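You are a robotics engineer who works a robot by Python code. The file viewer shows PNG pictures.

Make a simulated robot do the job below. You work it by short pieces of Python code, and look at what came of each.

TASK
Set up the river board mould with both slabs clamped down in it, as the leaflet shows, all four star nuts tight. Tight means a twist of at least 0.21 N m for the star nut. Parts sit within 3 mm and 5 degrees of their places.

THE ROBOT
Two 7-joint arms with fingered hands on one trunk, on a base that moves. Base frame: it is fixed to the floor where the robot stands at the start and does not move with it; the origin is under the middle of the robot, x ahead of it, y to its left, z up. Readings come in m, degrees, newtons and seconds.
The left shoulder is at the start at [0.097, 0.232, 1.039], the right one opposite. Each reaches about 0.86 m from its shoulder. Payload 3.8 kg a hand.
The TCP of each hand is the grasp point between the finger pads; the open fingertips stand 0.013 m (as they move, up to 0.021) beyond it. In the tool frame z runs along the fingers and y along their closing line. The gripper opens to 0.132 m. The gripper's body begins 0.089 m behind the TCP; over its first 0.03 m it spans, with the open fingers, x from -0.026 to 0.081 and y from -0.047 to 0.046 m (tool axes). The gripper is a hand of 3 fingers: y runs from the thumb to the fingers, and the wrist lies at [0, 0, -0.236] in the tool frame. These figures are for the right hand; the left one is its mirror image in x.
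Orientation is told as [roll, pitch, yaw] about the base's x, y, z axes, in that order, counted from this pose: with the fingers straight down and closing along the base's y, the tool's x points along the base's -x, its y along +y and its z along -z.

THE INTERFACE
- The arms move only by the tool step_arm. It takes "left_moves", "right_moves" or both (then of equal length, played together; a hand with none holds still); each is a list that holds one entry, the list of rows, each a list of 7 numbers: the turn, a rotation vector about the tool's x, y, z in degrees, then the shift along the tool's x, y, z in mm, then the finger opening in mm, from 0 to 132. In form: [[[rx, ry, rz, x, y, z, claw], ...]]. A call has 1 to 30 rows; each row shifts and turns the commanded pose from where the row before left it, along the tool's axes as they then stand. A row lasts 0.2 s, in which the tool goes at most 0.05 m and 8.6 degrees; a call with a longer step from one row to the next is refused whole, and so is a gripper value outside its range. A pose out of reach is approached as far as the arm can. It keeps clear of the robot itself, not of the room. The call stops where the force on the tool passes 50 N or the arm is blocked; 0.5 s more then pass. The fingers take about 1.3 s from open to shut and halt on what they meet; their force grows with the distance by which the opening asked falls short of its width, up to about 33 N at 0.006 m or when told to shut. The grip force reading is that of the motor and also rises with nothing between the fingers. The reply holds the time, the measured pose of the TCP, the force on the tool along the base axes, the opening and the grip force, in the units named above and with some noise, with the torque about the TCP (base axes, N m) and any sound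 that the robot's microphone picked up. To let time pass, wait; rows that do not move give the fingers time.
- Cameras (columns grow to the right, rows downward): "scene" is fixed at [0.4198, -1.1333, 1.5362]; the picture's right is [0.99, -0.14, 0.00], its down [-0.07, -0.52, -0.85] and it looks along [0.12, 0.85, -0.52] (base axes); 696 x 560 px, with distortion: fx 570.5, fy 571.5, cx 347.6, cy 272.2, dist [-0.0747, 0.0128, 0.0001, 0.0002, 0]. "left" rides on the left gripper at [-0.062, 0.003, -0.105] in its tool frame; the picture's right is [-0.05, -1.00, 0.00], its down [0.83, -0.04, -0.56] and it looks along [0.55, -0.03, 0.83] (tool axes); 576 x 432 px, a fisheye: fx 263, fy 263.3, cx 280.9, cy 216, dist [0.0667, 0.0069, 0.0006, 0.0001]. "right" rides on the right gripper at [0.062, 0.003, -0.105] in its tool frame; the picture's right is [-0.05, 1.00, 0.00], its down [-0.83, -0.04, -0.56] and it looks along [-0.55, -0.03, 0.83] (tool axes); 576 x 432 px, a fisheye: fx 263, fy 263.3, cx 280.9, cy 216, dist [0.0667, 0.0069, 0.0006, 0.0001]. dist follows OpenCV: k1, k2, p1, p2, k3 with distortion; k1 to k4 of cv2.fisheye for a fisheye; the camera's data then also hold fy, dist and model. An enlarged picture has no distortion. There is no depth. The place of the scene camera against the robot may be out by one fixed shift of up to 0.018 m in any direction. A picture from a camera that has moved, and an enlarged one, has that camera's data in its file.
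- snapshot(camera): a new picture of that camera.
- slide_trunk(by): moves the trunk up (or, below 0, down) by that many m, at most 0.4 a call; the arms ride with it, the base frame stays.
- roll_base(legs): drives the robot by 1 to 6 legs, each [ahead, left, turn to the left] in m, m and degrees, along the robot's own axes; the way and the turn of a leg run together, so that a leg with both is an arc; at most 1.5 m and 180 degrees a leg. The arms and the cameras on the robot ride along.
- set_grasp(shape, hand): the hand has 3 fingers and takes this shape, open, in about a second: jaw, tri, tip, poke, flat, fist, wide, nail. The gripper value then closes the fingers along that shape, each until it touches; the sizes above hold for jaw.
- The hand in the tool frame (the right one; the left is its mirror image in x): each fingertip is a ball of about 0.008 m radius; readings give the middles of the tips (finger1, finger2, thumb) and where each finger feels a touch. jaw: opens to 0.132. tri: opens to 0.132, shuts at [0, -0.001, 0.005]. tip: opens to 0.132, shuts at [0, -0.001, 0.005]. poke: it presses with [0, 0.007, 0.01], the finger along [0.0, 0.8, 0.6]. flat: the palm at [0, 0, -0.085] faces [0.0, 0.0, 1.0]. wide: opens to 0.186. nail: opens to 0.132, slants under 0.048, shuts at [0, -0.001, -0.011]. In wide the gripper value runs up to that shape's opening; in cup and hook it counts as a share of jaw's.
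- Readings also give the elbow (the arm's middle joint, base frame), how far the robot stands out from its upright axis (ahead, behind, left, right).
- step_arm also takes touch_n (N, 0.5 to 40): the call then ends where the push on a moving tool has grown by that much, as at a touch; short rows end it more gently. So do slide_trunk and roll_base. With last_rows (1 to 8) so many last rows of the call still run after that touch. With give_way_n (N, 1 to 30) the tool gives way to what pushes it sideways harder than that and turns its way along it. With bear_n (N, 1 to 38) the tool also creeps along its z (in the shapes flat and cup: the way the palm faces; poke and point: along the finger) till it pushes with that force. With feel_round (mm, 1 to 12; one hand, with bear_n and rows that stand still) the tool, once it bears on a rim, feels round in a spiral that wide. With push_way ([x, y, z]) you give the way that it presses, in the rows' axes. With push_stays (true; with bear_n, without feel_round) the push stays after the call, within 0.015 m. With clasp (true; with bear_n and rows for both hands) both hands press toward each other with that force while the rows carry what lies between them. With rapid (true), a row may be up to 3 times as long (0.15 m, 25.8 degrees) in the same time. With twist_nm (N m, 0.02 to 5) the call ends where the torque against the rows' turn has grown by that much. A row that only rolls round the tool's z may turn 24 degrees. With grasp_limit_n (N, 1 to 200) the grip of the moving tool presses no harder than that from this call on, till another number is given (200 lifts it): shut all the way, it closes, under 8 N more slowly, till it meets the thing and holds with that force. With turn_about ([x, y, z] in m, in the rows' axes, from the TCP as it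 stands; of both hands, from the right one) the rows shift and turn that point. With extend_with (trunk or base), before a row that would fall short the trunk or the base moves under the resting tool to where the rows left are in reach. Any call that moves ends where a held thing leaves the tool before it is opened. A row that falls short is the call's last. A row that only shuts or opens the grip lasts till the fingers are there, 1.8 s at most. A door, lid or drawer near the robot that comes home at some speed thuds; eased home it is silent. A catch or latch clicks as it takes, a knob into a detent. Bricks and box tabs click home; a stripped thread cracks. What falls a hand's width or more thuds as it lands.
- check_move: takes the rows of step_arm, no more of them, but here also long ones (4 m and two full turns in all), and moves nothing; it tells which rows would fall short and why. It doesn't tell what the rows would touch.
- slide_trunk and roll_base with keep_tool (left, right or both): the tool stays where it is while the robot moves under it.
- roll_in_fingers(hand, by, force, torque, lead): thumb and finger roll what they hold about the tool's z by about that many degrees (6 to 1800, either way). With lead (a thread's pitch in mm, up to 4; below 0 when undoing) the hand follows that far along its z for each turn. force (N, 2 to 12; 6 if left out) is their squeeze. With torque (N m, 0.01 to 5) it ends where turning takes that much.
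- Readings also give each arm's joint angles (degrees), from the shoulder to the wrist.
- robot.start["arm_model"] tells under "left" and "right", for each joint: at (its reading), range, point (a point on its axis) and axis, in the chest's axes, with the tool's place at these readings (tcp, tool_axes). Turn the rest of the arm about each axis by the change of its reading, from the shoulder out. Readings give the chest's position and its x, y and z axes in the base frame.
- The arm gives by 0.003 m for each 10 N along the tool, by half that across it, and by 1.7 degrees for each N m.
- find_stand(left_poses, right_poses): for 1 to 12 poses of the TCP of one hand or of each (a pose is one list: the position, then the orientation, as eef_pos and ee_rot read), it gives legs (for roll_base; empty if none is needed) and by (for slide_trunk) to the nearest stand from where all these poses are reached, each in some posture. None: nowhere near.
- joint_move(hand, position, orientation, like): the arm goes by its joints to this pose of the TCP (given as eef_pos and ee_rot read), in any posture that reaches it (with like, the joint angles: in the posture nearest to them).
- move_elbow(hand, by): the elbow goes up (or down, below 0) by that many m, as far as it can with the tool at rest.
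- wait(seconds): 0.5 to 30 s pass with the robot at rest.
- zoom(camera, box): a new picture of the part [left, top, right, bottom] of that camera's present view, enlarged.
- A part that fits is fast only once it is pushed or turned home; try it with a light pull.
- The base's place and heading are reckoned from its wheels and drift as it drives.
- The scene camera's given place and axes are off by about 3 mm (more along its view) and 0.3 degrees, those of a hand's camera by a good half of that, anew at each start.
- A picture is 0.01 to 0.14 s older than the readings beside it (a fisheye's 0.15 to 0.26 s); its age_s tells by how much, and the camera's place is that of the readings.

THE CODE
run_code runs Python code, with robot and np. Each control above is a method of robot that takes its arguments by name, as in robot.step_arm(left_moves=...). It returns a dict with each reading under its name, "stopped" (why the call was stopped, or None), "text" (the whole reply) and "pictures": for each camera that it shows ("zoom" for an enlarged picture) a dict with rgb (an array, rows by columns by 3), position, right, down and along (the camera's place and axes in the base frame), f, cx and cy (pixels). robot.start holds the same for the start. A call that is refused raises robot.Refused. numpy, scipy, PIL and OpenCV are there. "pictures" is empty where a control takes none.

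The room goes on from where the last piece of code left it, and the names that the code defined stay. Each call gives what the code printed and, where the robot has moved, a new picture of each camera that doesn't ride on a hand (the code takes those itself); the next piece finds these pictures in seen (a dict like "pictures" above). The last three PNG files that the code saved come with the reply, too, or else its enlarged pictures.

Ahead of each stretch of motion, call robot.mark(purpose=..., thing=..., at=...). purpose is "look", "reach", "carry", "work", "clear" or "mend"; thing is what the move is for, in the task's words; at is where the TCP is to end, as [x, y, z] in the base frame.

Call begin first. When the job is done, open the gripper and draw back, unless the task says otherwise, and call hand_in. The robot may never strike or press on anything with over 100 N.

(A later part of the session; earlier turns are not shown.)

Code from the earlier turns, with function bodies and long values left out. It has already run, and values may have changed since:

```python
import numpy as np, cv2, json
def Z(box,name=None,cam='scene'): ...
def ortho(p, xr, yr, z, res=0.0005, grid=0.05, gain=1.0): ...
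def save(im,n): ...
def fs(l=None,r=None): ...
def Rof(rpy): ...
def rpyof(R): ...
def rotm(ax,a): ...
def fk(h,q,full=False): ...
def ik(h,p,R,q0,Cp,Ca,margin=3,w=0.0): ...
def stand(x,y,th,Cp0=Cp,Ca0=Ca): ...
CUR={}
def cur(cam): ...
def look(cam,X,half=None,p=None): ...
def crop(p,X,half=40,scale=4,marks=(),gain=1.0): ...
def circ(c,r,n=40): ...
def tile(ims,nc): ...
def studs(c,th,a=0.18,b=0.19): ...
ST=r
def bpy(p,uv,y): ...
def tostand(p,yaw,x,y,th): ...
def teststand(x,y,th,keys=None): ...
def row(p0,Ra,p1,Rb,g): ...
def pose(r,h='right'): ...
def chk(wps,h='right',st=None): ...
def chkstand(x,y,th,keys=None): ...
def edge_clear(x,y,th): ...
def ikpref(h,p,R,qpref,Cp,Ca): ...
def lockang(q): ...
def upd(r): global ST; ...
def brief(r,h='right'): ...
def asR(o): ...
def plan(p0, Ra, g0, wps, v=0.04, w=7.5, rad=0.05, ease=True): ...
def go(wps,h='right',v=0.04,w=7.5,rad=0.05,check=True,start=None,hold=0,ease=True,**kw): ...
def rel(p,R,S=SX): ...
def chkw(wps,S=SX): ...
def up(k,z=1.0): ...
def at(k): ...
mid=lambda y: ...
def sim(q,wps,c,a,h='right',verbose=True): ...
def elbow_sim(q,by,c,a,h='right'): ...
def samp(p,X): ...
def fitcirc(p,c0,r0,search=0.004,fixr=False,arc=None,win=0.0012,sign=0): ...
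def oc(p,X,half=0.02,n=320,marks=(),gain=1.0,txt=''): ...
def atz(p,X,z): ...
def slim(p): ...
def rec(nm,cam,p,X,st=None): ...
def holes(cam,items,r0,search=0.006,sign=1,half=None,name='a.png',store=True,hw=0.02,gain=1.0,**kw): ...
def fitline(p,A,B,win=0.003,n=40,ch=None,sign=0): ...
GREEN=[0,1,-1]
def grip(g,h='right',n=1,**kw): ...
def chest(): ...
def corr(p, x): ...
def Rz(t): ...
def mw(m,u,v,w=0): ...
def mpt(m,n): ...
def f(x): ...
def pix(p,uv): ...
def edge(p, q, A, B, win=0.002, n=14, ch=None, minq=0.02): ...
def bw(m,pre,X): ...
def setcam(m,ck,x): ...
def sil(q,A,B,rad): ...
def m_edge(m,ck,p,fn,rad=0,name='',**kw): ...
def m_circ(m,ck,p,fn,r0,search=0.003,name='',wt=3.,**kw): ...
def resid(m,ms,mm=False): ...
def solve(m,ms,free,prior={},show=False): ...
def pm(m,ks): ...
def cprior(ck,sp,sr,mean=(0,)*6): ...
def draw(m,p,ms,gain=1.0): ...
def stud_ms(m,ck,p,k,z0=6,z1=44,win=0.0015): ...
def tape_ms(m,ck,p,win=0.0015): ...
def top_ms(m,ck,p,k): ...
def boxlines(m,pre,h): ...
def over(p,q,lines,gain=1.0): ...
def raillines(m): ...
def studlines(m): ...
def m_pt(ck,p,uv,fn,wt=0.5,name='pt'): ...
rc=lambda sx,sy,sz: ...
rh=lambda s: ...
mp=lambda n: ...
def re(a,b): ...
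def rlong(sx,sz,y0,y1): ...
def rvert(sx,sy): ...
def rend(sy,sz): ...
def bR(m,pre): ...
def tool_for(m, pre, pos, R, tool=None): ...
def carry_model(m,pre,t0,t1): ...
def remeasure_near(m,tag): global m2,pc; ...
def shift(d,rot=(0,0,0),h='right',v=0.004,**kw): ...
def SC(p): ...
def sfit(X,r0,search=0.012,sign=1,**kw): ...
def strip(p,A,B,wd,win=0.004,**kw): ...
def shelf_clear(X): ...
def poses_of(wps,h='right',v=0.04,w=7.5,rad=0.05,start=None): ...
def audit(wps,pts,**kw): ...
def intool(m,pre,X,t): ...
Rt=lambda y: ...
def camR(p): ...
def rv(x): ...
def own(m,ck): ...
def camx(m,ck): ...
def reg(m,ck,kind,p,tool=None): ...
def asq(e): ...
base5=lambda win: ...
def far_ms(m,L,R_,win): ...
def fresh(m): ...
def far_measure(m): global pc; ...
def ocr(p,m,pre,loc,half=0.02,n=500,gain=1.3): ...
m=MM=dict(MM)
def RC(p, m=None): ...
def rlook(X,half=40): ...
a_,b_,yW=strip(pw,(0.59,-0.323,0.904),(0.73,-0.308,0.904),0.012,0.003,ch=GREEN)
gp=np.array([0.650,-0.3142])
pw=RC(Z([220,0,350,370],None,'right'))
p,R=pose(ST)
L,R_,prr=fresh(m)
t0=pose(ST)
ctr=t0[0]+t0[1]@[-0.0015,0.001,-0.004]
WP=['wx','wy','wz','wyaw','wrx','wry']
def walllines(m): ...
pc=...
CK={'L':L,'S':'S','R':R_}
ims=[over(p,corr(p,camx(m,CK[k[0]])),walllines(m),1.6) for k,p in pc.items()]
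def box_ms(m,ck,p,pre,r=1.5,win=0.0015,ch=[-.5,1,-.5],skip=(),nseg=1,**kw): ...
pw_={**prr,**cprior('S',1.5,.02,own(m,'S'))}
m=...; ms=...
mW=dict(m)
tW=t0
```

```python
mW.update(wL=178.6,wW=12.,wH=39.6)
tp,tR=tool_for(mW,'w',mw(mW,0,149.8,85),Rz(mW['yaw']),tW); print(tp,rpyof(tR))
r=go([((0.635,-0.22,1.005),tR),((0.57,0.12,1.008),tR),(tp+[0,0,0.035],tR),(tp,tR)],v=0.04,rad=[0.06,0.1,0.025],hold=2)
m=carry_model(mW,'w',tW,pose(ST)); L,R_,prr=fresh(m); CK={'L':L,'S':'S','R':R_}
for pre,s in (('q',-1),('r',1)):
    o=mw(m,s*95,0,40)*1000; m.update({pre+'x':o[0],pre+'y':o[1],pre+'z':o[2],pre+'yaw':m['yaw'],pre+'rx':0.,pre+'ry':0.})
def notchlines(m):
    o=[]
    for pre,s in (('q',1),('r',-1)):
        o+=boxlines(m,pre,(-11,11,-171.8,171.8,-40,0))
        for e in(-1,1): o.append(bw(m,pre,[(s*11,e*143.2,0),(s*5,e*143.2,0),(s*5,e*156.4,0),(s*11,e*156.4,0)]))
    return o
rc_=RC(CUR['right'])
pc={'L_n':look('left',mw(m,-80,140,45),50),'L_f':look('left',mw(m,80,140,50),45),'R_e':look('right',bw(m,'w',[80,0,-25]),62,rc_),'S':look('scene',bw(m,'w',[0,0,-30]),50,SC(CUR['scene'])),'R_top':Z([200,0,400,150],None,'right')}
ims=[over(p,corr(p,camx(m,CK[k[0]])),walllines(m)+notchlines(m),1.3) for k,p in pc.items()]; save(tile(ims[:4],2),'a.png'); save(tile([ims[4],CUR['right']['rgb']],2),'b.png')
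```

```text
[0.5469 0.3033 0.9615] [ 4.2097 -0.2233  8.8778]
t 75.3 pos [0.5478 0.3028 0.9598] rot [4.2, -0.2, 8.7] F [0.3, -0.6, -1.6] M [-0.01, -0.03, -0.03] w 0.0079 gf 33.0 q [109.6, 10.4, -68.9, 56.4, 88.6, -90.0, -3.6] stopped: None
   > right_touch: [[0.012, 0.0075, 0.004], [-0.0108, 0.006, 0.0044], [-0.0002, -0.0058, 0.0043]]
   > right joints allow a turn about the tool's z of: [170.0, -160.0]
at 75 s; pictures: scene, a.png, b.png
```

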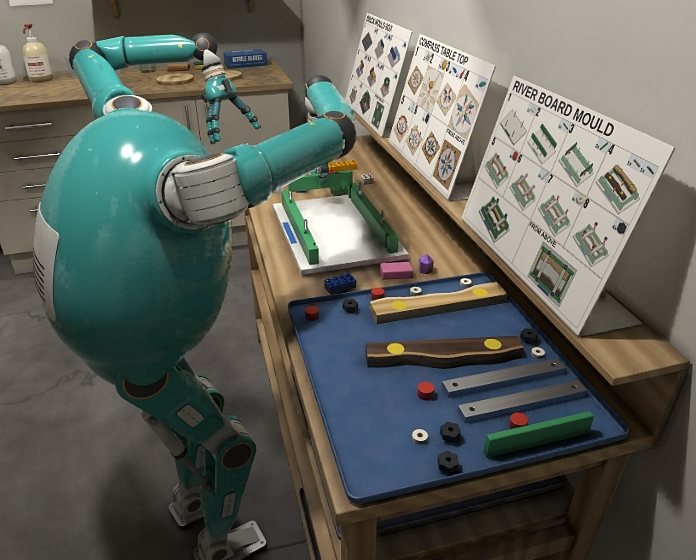

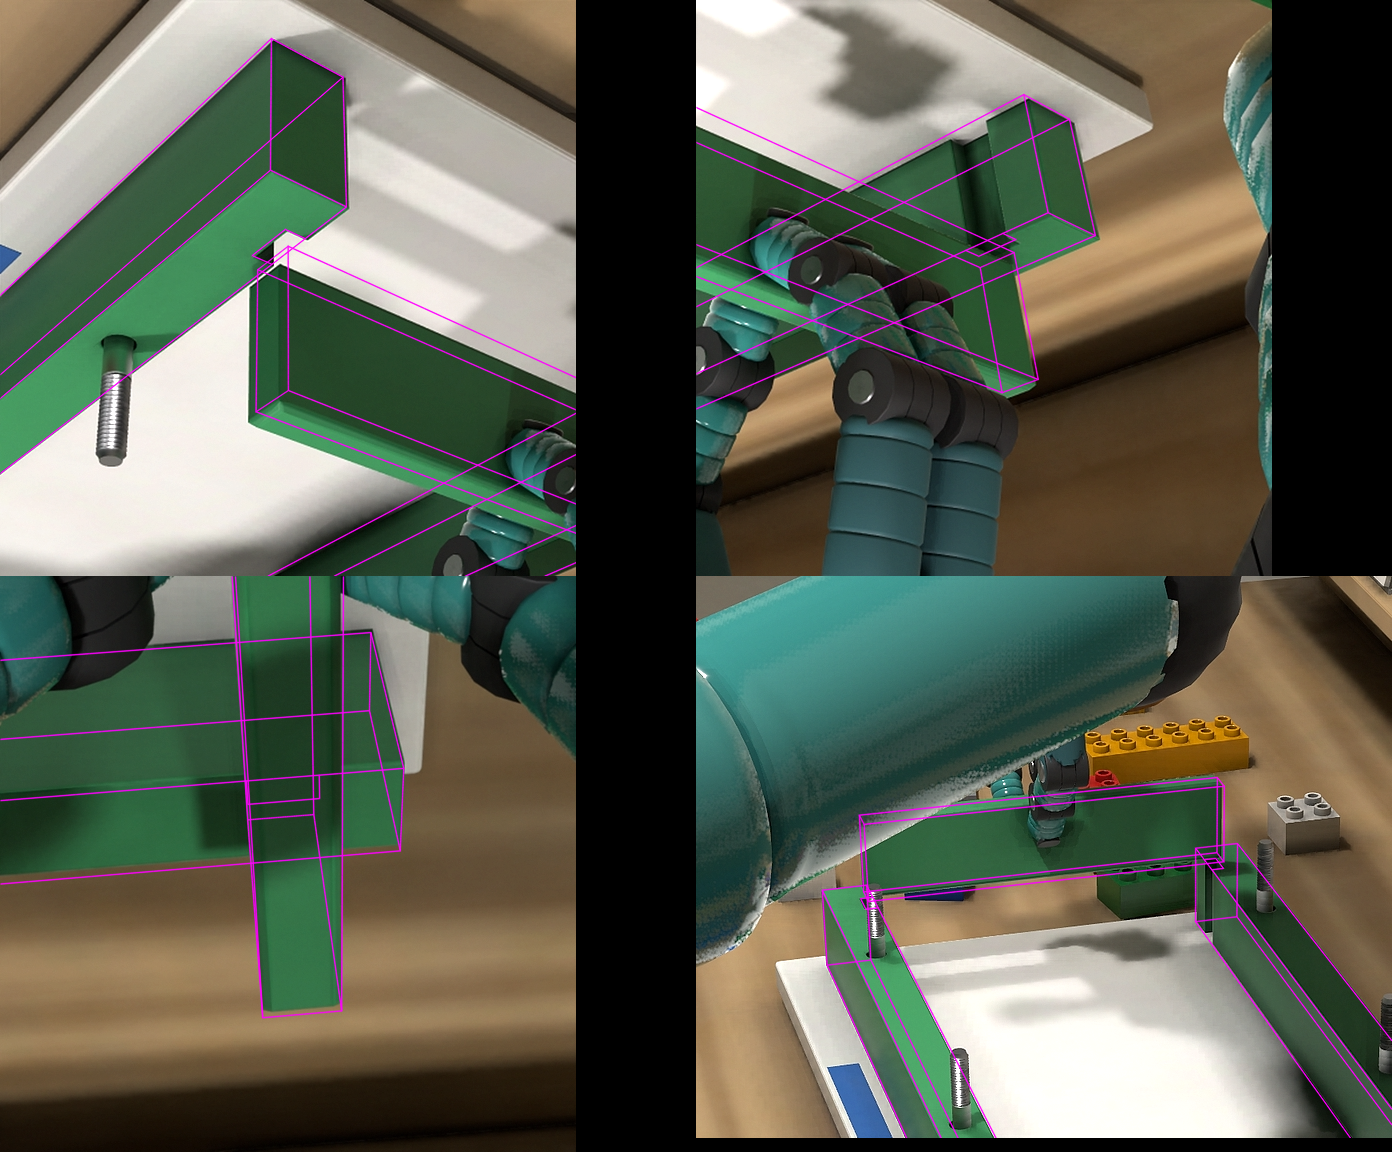

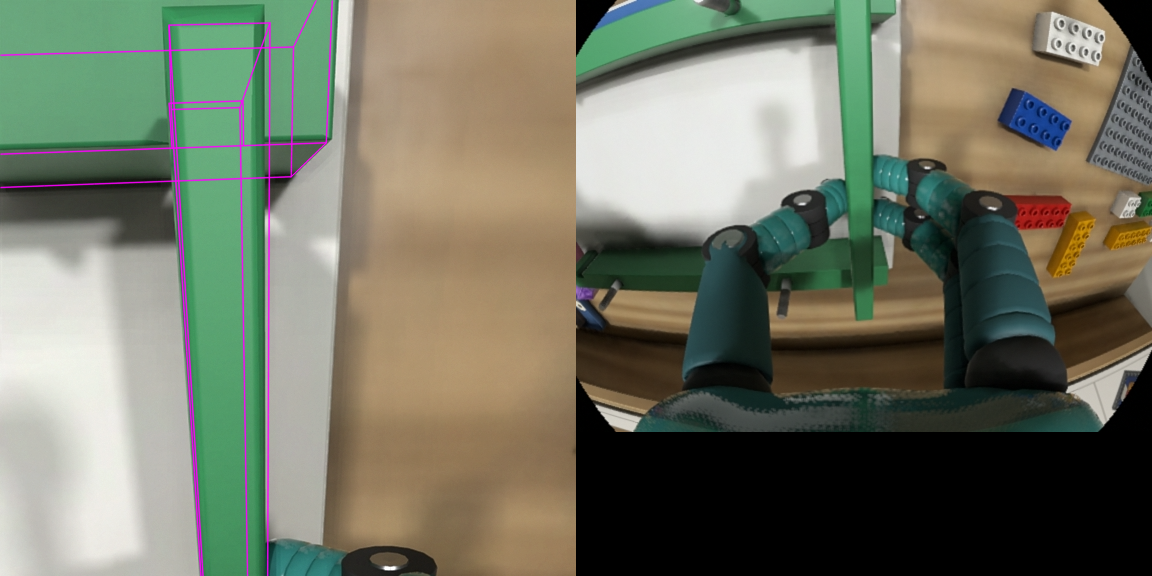

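```python
for pre,s in (('A',-1),('B',1)):
    o=mw(m,s*95,0,40)*1000; m.update({pre+'x':o[0],pre+'y':o[1],pre+'z':o[2],pre+'yaw':m['yaw']+90,pre+'rx':0.,pre+'ry':0.,pre+'L':343.2,pre+'W':22.,pre+'H':40.})
AB=['Ax','Ay','Ayaw','Bx','By','Byaw']; abp={k:(m[k],0.7 if 'yaw' not in k else 0.3) for k in AB}
def notch(m,pre,e): return bw(m,pre,[e*149.8,-5 if pre=='A' else 5,0])
def wall_pics(m,e):
    rc_=RC(CUR['right']); sc_=SC(CUR['scene'])
    return {'L_n':look('left',mw(m,-80,e*140,45),50 if e>0 else 40),'L_f':look('left',mw(m,80,e*140,50),45 if e>0 else 40),'R_e':look('right',bw(m,'w',[80,0,-25]),62,rc_),'S':look('scene',bw(m,'w',[0,0,-30]),50,sc_),
      'R_top':Z([200,0,400,150],None,'right'),'R_s':look('right',mw(m,95,e*90,55),45,rc_),'R_n':Z([60,0,250,110] if e>0 else [320,0,510,110],None,'right'),'L_t':look('left',mw(m,-110,0,20),55)}
def wall_ms(m,pc,CK,e,win):
    ms=[]; k_='L' if e>0 else 'R'
    for k,p in pc.items():
        ck=CK[k[0]]
        if k in('L_n','L_f','S','R_e','R_top'): ms+=box_ms(m,ck,p,'w',r=1.5,win=win,ch=None if k[0]=='R' else [-.5,1,-.5])
        if k in('L_n','S','R_top','R_n','L_t'): ms+=box_ms(m,ck,p,'A',r=0.5,win=min(win,0.0015))
        if k in('L_f','S','R_e','R_s'): ms+=box_ms(m,ck,p,'B',r=0.5,win=min(win,0.0015))
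    ms+=stud_ms(m,CK['L'],pc['L_n'],'N'+k_,50,70)+stud_ms(m,CK['R'],pc['R_s'],'F'+k_,50,70)+tape_ms(m,CK['L'],pc['L_t'])
    return ms
def wall_fit(m,e,wins=(0.004,0.0015,0.001),free=AB):
    global pc,ms
    L,R_,prr=fresh(m); CK={'L':L,'S':'S','R':R_}; prr.update(cprior(R_,.8,.12)); pc=wall_pics(m,e)
    for win in wins:
        ms=wall_ms(m,pc,CK,e,win); m=solve(m,ms,WP,{**prr,**{k:abp[k] for k in free}},win==wins[-1])
    pm(m,WP+AB); pm(m,prr)
    Rm=Rz(m['yaw'])
    for pre,s in(('A',-1),('B',1)): print(pre,'notch - wall foot (mould axes, mm)',Rm.T@(notch(m,pre,e)-bw(m,'w',[s*m['wL']/2,0,-m['wH']]))*1000)
    ims=[draw(m,p,ms,1.3) for p in pc.values()]; save(tile(ims[:4],2),'a.png'); save(tile(ims[4:],2),'b.png')
    return m
m=wall_fit(m,1)
```

```text
L17:x-+ -0.31| L17:x+- 0.32| L17:y-- 0.09| L17:z-- 0.56| L17:x-+ 0.07| L17:x+- 0.13| L17:y+- 0.03| L17:z+- -0.05| L17:x-+ -0.59| L17:x+- 0.26| L17:y++ -0.04| L17:z++ 0.04| L17:x-+ 0.06| L17:x+- 0.13| L17:y+- 0.10| L17:z+- -0.20| R17:x-- -0.14| R17:x++ 0.04| R17:y++ 0.08| R17:z+- 0.06| R17:x-+ -0.08| R17:x+- 0.05| R17:y++ -0.01| R17:z++ 0.09| S:x-- 0.13| S:x++ 0.63| S:z-+ 0.26| S:z+- -0.10| S:x-+ -0.22| S:x+- 0.00| S:y++ 0.12| S:z++ -0.19| S:x-+ -0.12| S:x+- 0.23| S:y++ -0.00| S:z++ -0.52| R17:x-- -0.11| R17:x++ -0.08| R17:z-- 0.04| R17:x-- -0.00| R17:y++ -0.01| R17:z+- -0.11| R17:x-+ -0.07| R17:x-- 0.18| R17:x++ 0.03| L17:x-+ -0.17| L17:x+- 0.08| L17:y-+ -0.09| L17:z-+ 0.22| L17:NL+ 0.19| L17:NL- -0.20| R17:FL+ 0.11| R17:FL- -0.07| L17:t0 -0.01| L17:t1 -0.07| L17:tR -0.05| L17:tL -0.04|
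wx=549.66(0.12)  wy=303.61(0.12)  wz=965.96(0.10)  wyaw=8.32(0.05)  wrx=0.02(0.17)  wry=0.22(0.07)  Ax=475.77(0.10)  Ay=144.10(0.14)  Ayaw=97.83(0.04)  Bx=665.12(0.18)  By=170.44(0.13)  Byaw=97.93(0.08)
L17.x=-0.00(0.25)  L17.y=-0.21(0.25)  L17.z=-0.57(0.32)  L17.a=-0.03(0.03)  L17.b=0.11(0.04)  L17.c=0.06(0.03)  R17.x=0.44(0.20)  R17.y=-0.41(0.10)  R17.z=1.58(0.17)  R17.a=-0.06(0.09)  R17.b=-0.10(0.10)  R17.c=0.21(0.04)
A notch - wall foot (mould axes, mm) [-0.4812  2.5973 -6.692 ]
B notch - wall foot (mould axes, mm) [ 1.8504  1.365  -6.0124]
at 75 s; pictures: a.png, b.png
```

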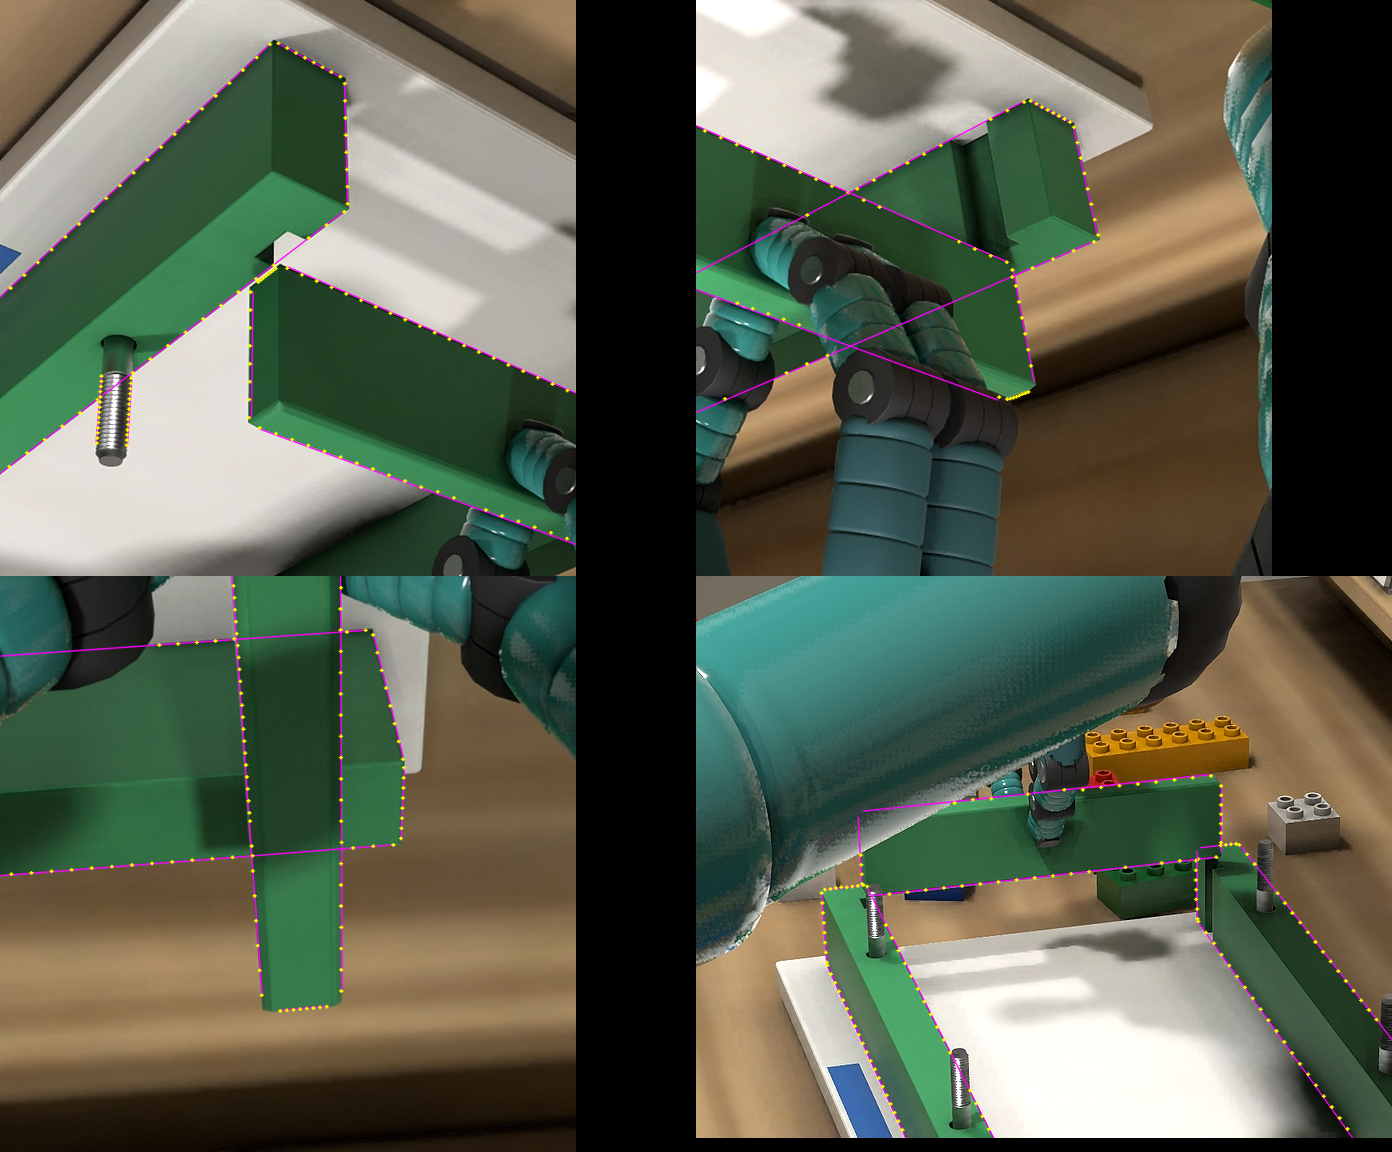

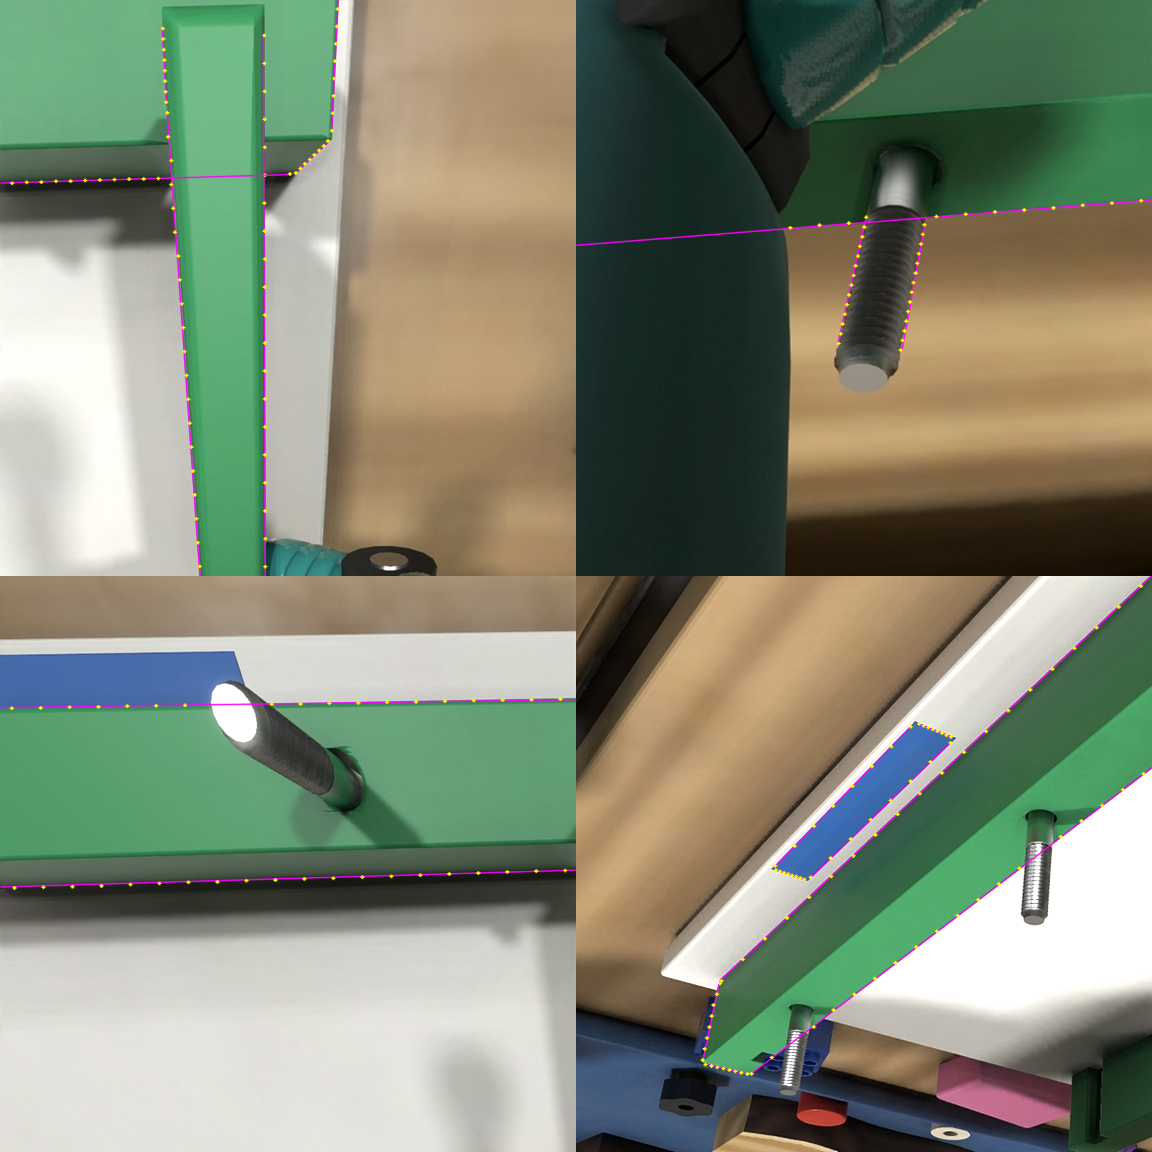

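```python
def wall_target(m,e,gap):
    a_,b_=notch(m,'A',e),notch(m,'B',e); yaw=np.degrees(np.arctan2(*(b_-a_)[[1,0]]))
    return tool_for(m,'w',(a_+b_)/2+[0,0,(m['wH']+gap)/1000],Rz(yaw))
t0=pose(ST); tp,tR=wall_target(m,1,2.5); print(tp,rpyof(tR))
r=go([(tp,tR)],v=0.002,hold=2)
m=wall_fit(carry_model(m,'w',t0,pose(ST)),1,wins=(0.002,0.001))
```

```text
[0.5481 0.3049 0.9559] [ 4.1828 -0.4179  8.3053]
t 76.8 pos [0.5471 0.3051 0.9579] rot [4.2, -0.1, 8.7] F [-0.2, 0.2, -0.7] M [0.02, -0.02, -0.02] w 0.0079 gf 32.8 q [109.5, 9.9, -68.9, 55.8, 88.4, -89.8, -3.6] stopped: None
   > right_touch: [[0.0119, 0.0073, 0.0035], [-0.0105, 0.006, 0.0053], [-0.0001, -0.0057, 0.0037]]
   > right joints allow a turn about the tool's z of: [170.0, -160.0]
L18:x-+ -0.44| L18:x+- 0.17| L18:y-- 0.08| L18:z-- 0.12| L18:x-+ 0.08| L18:x+- 0.14| L18:y+- -0.12| L18:z+- -0.00| L18:x-+ -0.61| L18:x+- 0.16| L18:y++ 0.23| L18:z++ -0.33| L18:x-+ -0.20| L18:x+- 0.03| L18:y+- -0.01| L18:z+- -0.00| R18:x-- 0.10| R18:x++ 0.08| R18:y++ -0.21| R18:z+- 0.03| R18:x-+ 0.09| R18:x+- 0.03| R18:y++ 0.05| R18:z++ 0.05| S:x-- -0.38| S:x++ -0.04| S:z-+ 0.17| S:z+- -0.10| S:x-+ -0.11| S:x+- 0.13| S:y++ 0.01| S:z++ -0.10| S:x-+ -0.22| S:x+- 0.12| S:y++ -0.00| S:z++ -0.64| R18:x-- -0.21| R18:x++ 0.05| R18:z-- -0.02| R18:x-- -0.05| R18:y++ 0.16| R18:z+- 0.01| R18:x-+ 0.04| R18:x-- 0.10| R18:x++ -0.12| L18:x-+ -0.09| L18:x+- 0.09| L18:y-+ -0.11| L18:z-+ 0.17| L18:NL+ 0.24| L18:NL- -0.16| R18:FL+ 0.07| R18:FL- -0.14| L18:t0 -0.06| L18:t1 -0.09| L18:tR -0.13| L18:tL -0.04|
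wx=547.99(0.11)  wy=306.20(0.12)  wz=962.21(0.10)  wyaw=8.26(0.05)  wrx=-0.26(0.18)  wry=0.27(0.08)  Ax=475.67(0.10)  Ay=144.24(0.14)  Ayaw=97.82(0.04)  Bx=665.27(0.18)  By=170.48(0.13)  Byaw=97.90(0.08)
L18.x=-0.11(0.25)  L18.y=-0.14(0.25)  L18.z=-0.55(0.32)  L18.a=-0.02(0.03)  L18.b=0.10(0.04)  L18.c=0.05(0.03)  R18.x=-0.04(0.19)  R18.y=-0.11(0.10)  R18.z=-0.71(0.18)  R18.a=-0.06(0.09)  R18.b=0.03(0.10)  R18.c=0.20(0.04)
A notch - wall foot (mould axes, mm) [ 0.804   0.0507 -3.0162]
B notch - wall foot (mould axes, mm) [ 3.4046 -1.1307 -2.1776]
at 77 s; pictures: scene, a.png, b.png
```

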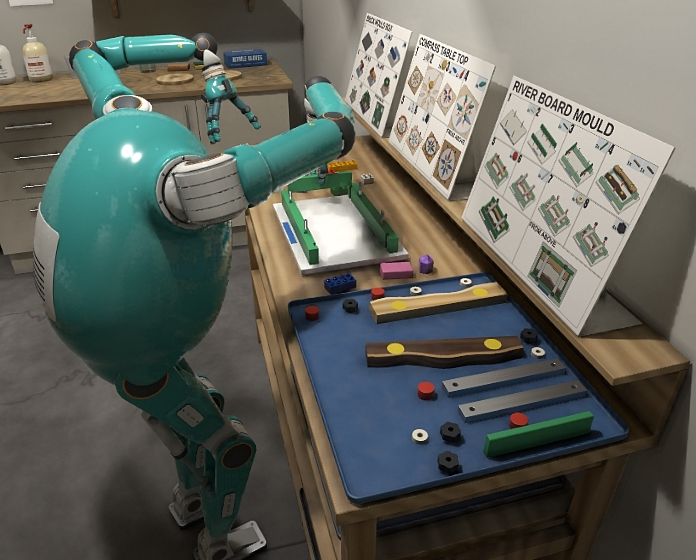

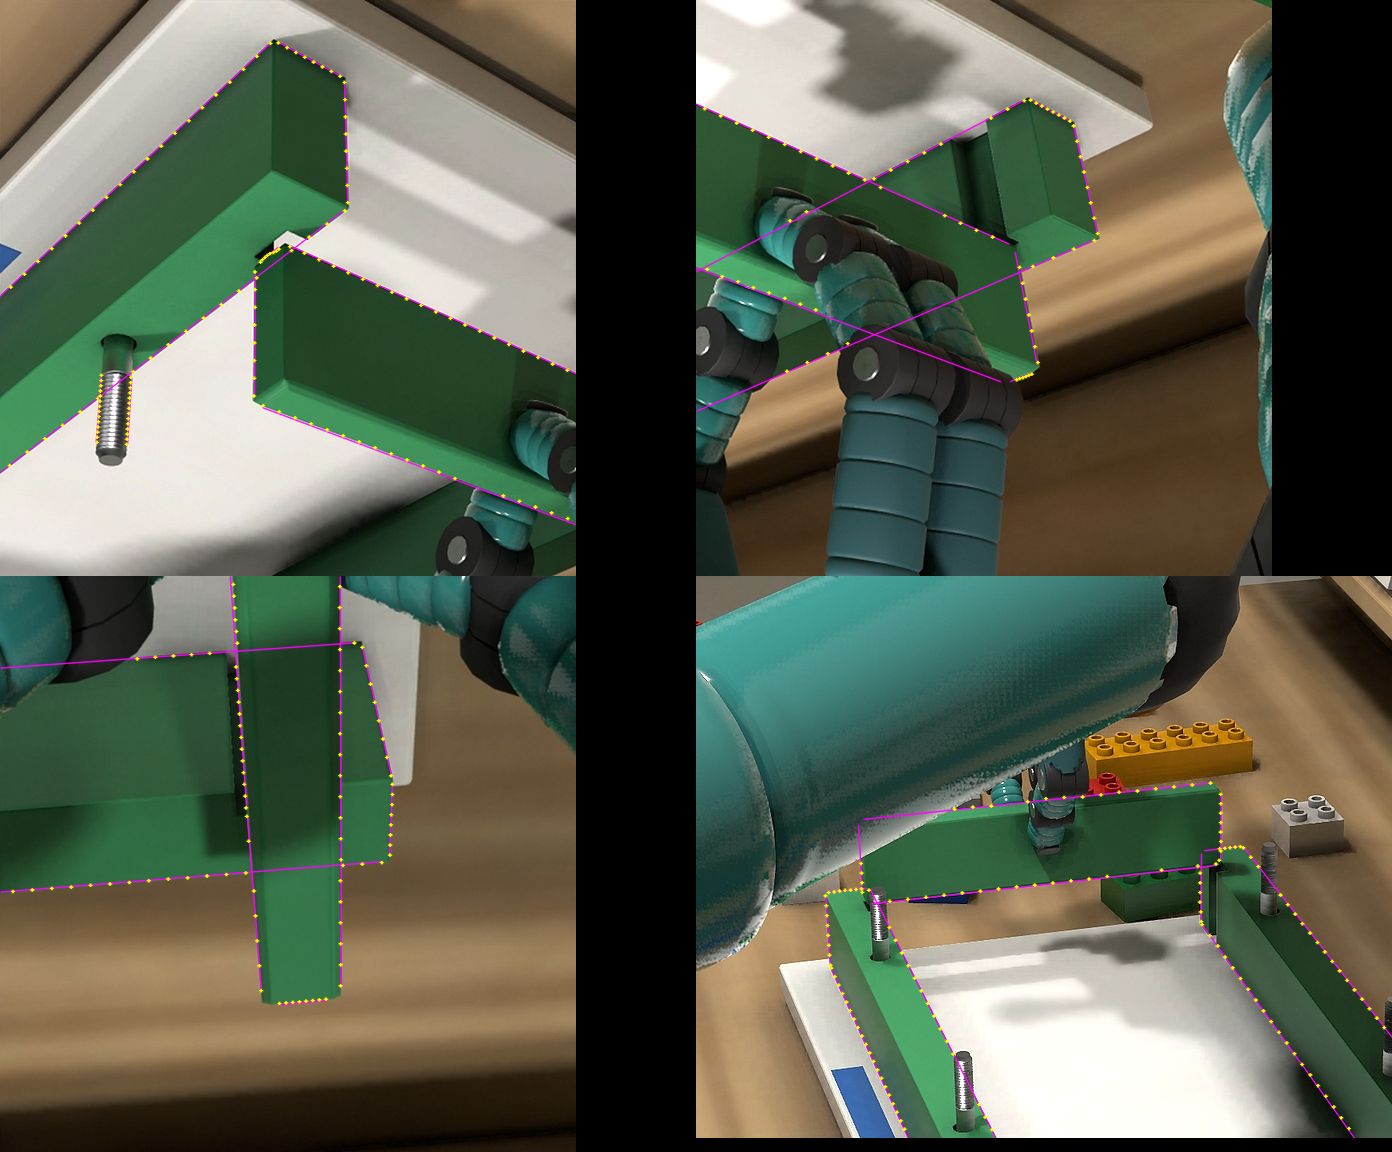

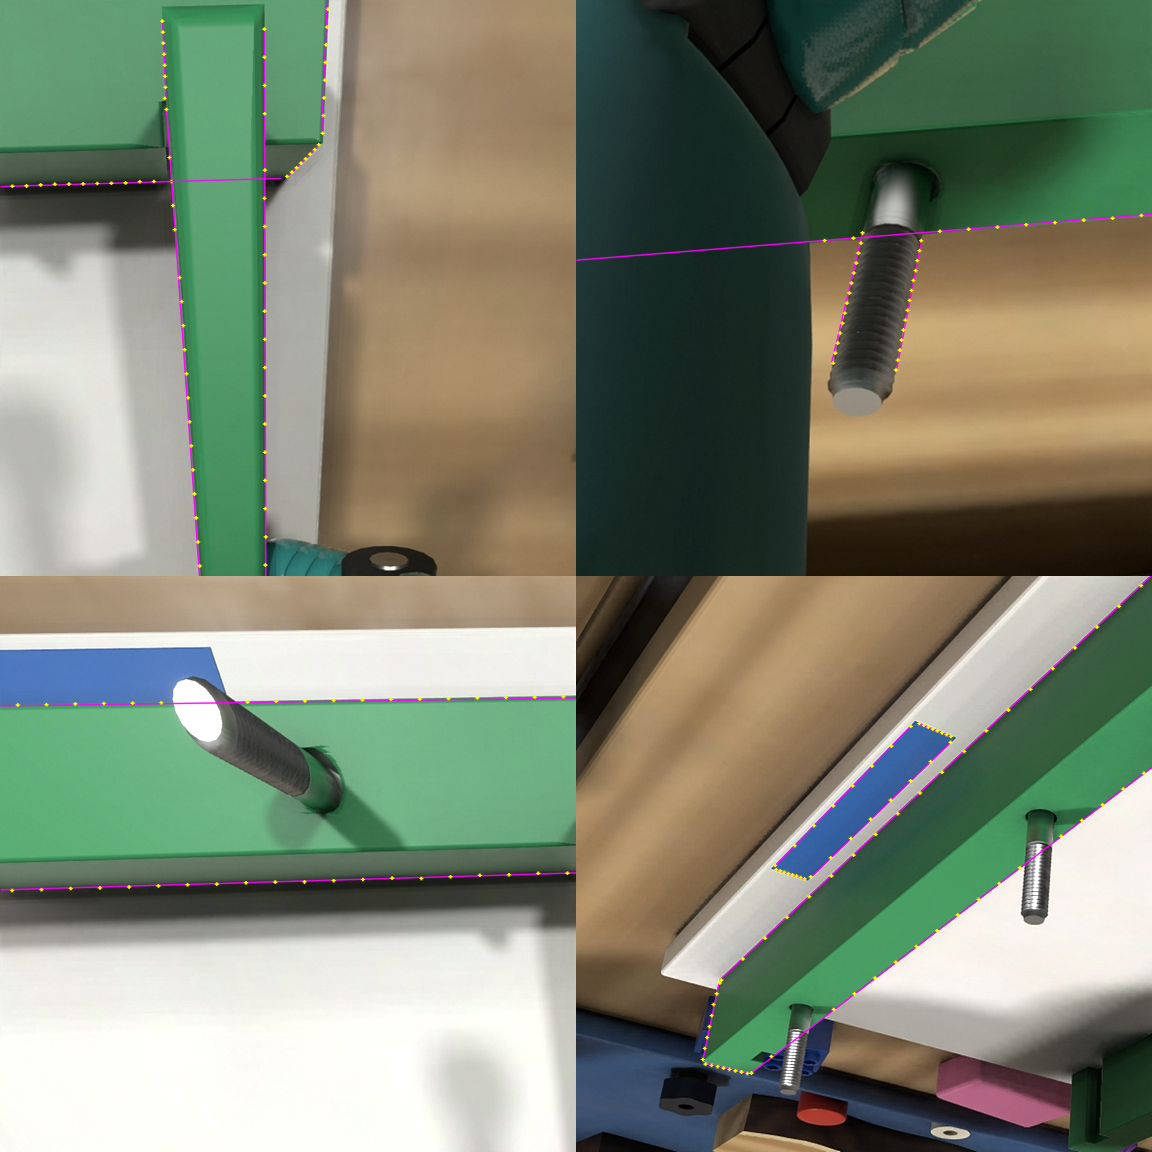

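```python
t0=pose(ST); tp,tR=wall_target(m,1,2.0); print(tp,rpyof(tR))
r=go([(tp,tR),(tp+[0,0,-0.010],tR)],v=0.0015,rad=0.0003,touch_n=5,hold=1)
m=carry_model(m,'w',t0,pose(ST))
cur('left'); save(look('left',mw(m,-40,140,45),70)['rgb'],'a.png')
```

```text
[0.5491 0.3047 0.9573] [ 4.4533 -0.371   8.3205]
t 79.2 pos [0.5476 0.3042 0.9466] rot [4.5, -0.8, 8.3] F [0.0, 0.6, -0.3] M [0.03, 0.0, -0.02] w 0.0081 gf 33.1 q [108.3, 10.3, -69.5, 57.4, 87.2, -88.6, -2.4] stopped: None
   > right_touch: [[0.0117, 0.006, 0.0038], [-0.0106, 0.0056, 0.0056], [0.0001, -0.0061, 0.0037]]
   > right joints allow a turn about the tool's z of: [170.0, -170.0]
at 79 s; pictures: scene, a.png
```

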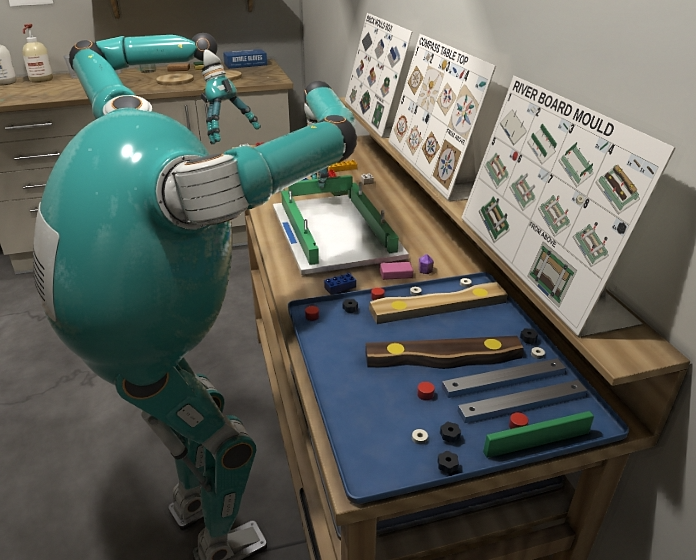

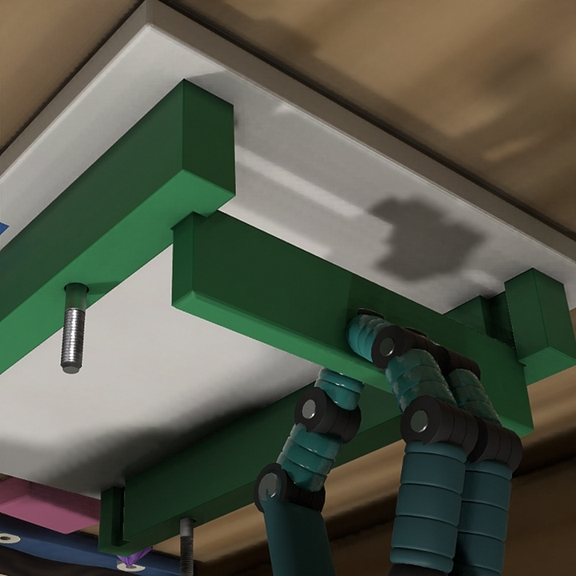

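```python
p,R=pose(ST)
r=go([((p[0],p[1],0.912),R)],v=0.005,touch_n=7,hold=1)
if r['right_eef_pos'][2]<0.9175:
    robot.mark(purpose='clear',thing='end wall',at=[p[0],p[1],0.99])
    grip(24)
    p,R=pose(ST)
    robot.mark(purpose='reach',thing='second end wall',at=[0.789,-0.587,0.894])
    r=go([((p[0],p[1],0.99),R,24),((0.6,0.0,0.99),7,24),((0.70,-0.35,0.975),6.6,24),((0.788,-0.587,0.965),6.6,24),((0.788,-0.587,0.935),6.6,24)],v=0.046,rad=[0.025,0.1,0.1,0.02],hold=2)
    cur('right'); pw=RC(Z([170,0,400,300],None,'right'))
    save(CUR['right']['rgb'],'a.png')
    save(ortho(pw,(0.68,0.90),(-0.65,-0.52),0.902,0.00025,grid=0.02,gain=1.2),'b.png')
    a_,b_,yW=strip(pw,(0.72,-0.594,0.902),(0.86,-0.578,0.902),0.012,0.004,ch=GREEN)
```

```text
t 81.4 pos [0.5481 0.3032 0.9146] rot [4.5, -0.8, 8.2] F [1.2, 0.2, 3.4] M [-0.01, -0.02, 0.01] w 0.0081 gf 32.7 q [105.3, 9.5, -70.7, 57.6, 85.0, -86.2, -2.3] stopped: None
   > right_touch: [[0.0115, 0.0062, 0.0046], [-0.0111, 0.0061, 0.0054], [0.0006, -0.0066, 0.0047]]
   > right joints allow a turn about the tool's z of: [170.0, -170.0]
t 83.5 pos [0.548  0.3033 0.9145] rot [4.6, -0.8, 8.3] F [-0.1, 0.0, -0.4] M [-0.01, -0.03, 0.04] w 0.024 gf 0.0 q [105.3, 9.6, -70.7, 57.6, 85.0, -86.3, -2.4] stopped: None
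   > right joints allow a turn about the tool's z of: [170.0, -170.0]
   tips [[0.0113, 0.0201, 0.0051], [-0.0122, 0.0198, 0.0057], [0.0003, -0.0204, 0.0045]]
t 88.8 pos [ 0.7854 -0.5864  0.9325] rot [0.0, 0.2, 6.5] F [-0.4, 0.2, 0.6] M [0.0, 0.0, 0.0] w 0.0248 gf 0.1 q [59.8, 105.1, -72.8, 51.5, 121.1, -77.7, -109.6] stopped: None
   > right joints allow a turn about the tool's z of: [280.0, -60.0]
strip [ 0.7202 -0.5955  0.902 ] [ 0.8602 -0.5794  0.902 ] yaw 6.56 w 12.50 13.09 e 0.21 0.05
at 89 s; pictures: scene, a.png, b.png
```

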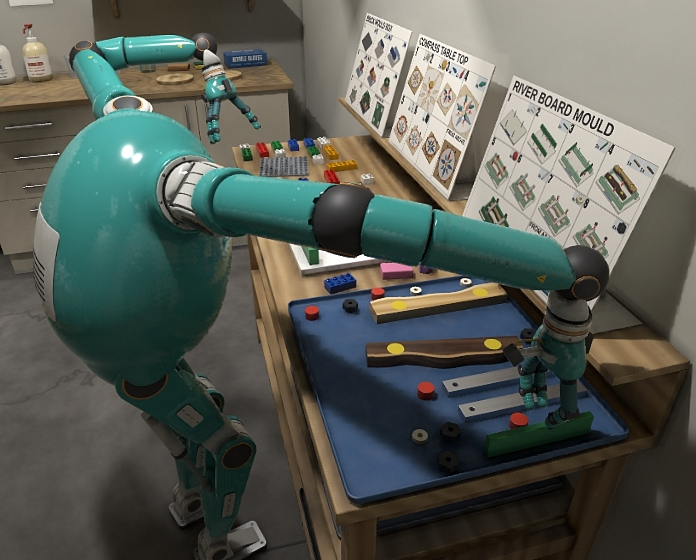

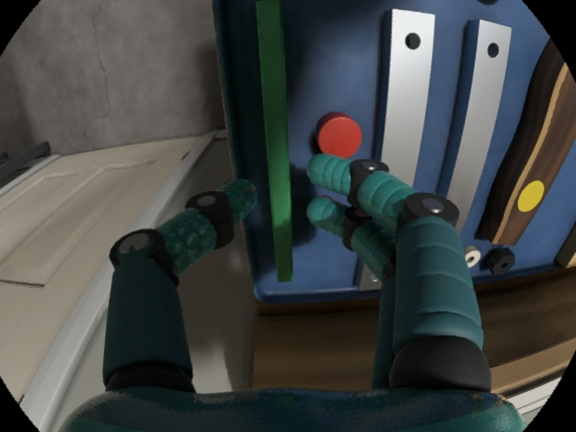

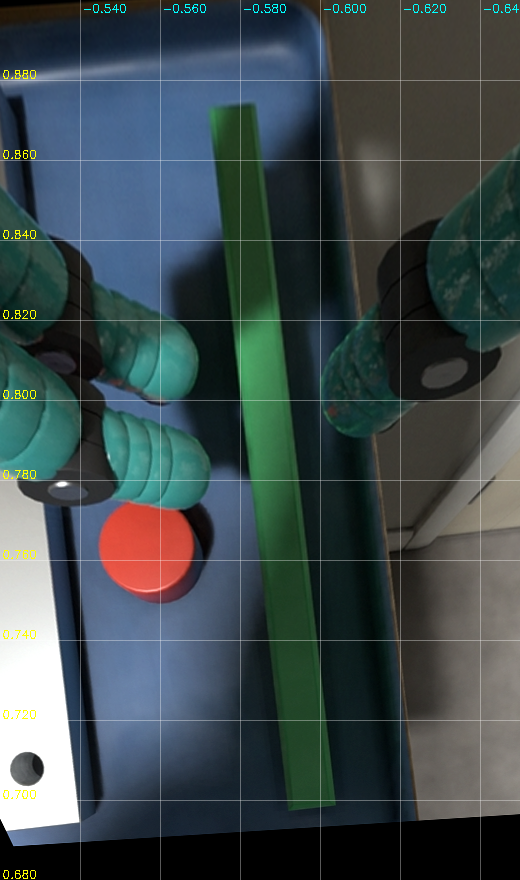

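```python
gp=np.array([0.7868,-0.5879])
r=go([((*gp,0.915),yW,22),((*gp,0.896),yW,20)],v=0.008,rad=0.004,touch_n=4,hold=1)
r=grip(0,n=1)
tg=pose(ST)
robot.mark(purpose='carry',thing='second end wall',at=[0.591,0.008,0.914])
p,R=pose(ST)
r=go([(p+[0,0,0.04],R),((0.72,-0.52,0.96),R)],v=0.025,rad=0.02,hold=2)
m=dict(m); L,R_,prr=fresh(m); t0=pose(ST); CK={'L':L,'S':'S','R':R_}
ctr=t0[0]+t0[1]@[0,0.0005,-0.006]
m.update(wx=ctr[0]*1000,wy=ctr[1]*1000,wz=ctr[2]*1000,wyaw=6.3,wrx=-2.,wry=0.)
pc={'R_e':look('right',bw(m,'w',[65,0,-10]),55,RC(CUR['right'])),'R_top':Z([200,0,400,150],None,'right'),'S':look('scene',bw(m,'w',[0,0,-20]),70,SC(CUR['scene'])),'L':look('left',bw(m,'w',[0,0,-20]),42)}
pw_={**prr,**cprior('S',1.5,.02,own(m,'S'))}
for win in (0.005,0.002,0.001):
    ms=sum([box_ms(m,CK[k[0]],p,'w',win=win) for k,p in pc.items()],[])
    m=solve(m,ms,WP,pw_,win<0.002); pm(m,WP)
save(tile([draw(m,p,ms,1.6) for p in pc.values()],2),'a.png')
mW=dict(m); setcam(mW,'S',own(MM,'S')); tW=t0; print('in tool',intool(m,'w',[0,0,0],t0))
```

```text
t 90.9 pos [ 0.7875 -0.5891  0.8957] rot [-0.1, 0.2, 6.5] F [-0.3, 0.3, 0.9] M [0.0, -0.05, -0.04] w 0.0202 gf 0.0 q [56.2, 102.2, -73.8, 49.9, 123.5, -73.4, -110.9] stopped: None
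   > right joints allow a turn about the tool's z of: [280.0, -60.0]
t 92.4 pos [ 0.7875 -0.5892  0.8953] rot [-0.1, 0.2, 6.5] F [-0.5, -0.2, -0.4] M [0.02, 0.03, 0.0] w 0.009 gf 32.5 q [56.2, 102.2, -73.8, 49.9, 123.5, -73.4, -110.9] stopped: None
   > right_touch: [[0.0122, 0.0078, 0.0041], [-0.0111, 0.0078, 0.0036], [-0.0002, -0.0035, 0.0036]]
   > right joints allow a turn about the tool's z of: [280.0, -60.0]
   tips [[0.0116, 0.0132, 0.0054], [-0.0119, 0.012, 0.0054], [-0.0006, -0.0102, 0.0032]]
t 94.5 pos [ 0.7207 -0.52    0.9627] rot [-0.1, 0.2, 6.5] F [0.7, 0.1, -0.1] M [0.02, 0.02, -0.02] w 0.0089 gf 32.6 q [61.2, 122.4, -74.4, 85.6, 120.7, -70.1, -93.1] stopped: None
   > right_touch: [[0.0114, 0.008, 0.004], [-0.011, 0.0075, 0.0035], [0.0002, -0.0038, 0.0027]]
   > right joints allow a turn about the tool's z of: [270.0, -80.0]
wx=720.84(0.82)  wy=-517.36(0.40)  wz=970.60(0.62)  wyaw=6.31(0.09)  wrx=-4.04(0.63)  wry=0.01(0.13)
wx=721.58(0.83)  wy=-517.19(0.40)  wz=970.10(0.62)  wyaw=6.26(0.09)  wrx=-4.06(0.20)  wry=0.03(0.13)
R19:x-- 0.13| R19:x++ -0.03| R19:y++ -0.02| R19:z+- -0.15| R19:x-- -0.16| R19:x++ 0.03| R19:z-- -0.05| S:x-- -0.10| S:x++ -0.00| S:y-- 0.01| S:y++ -0.17| S:z-+ 0.01| S:z+- 0.17| L19:x-+ -0.35| L19:x+- 0.30| L19:z-- 0.08| L19:z++ -0.08|
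wx=721.53(0.84)  wy=-517.19(0.40)  wz=970.11(0.63)  wyaw=6.26(0.09)  wrx=-4.07(0.20)  wry=0.01(0.13)
in tool [-0.0011  0.0027 -0.0074]
at 94 s; pictures: scene, a.png
```

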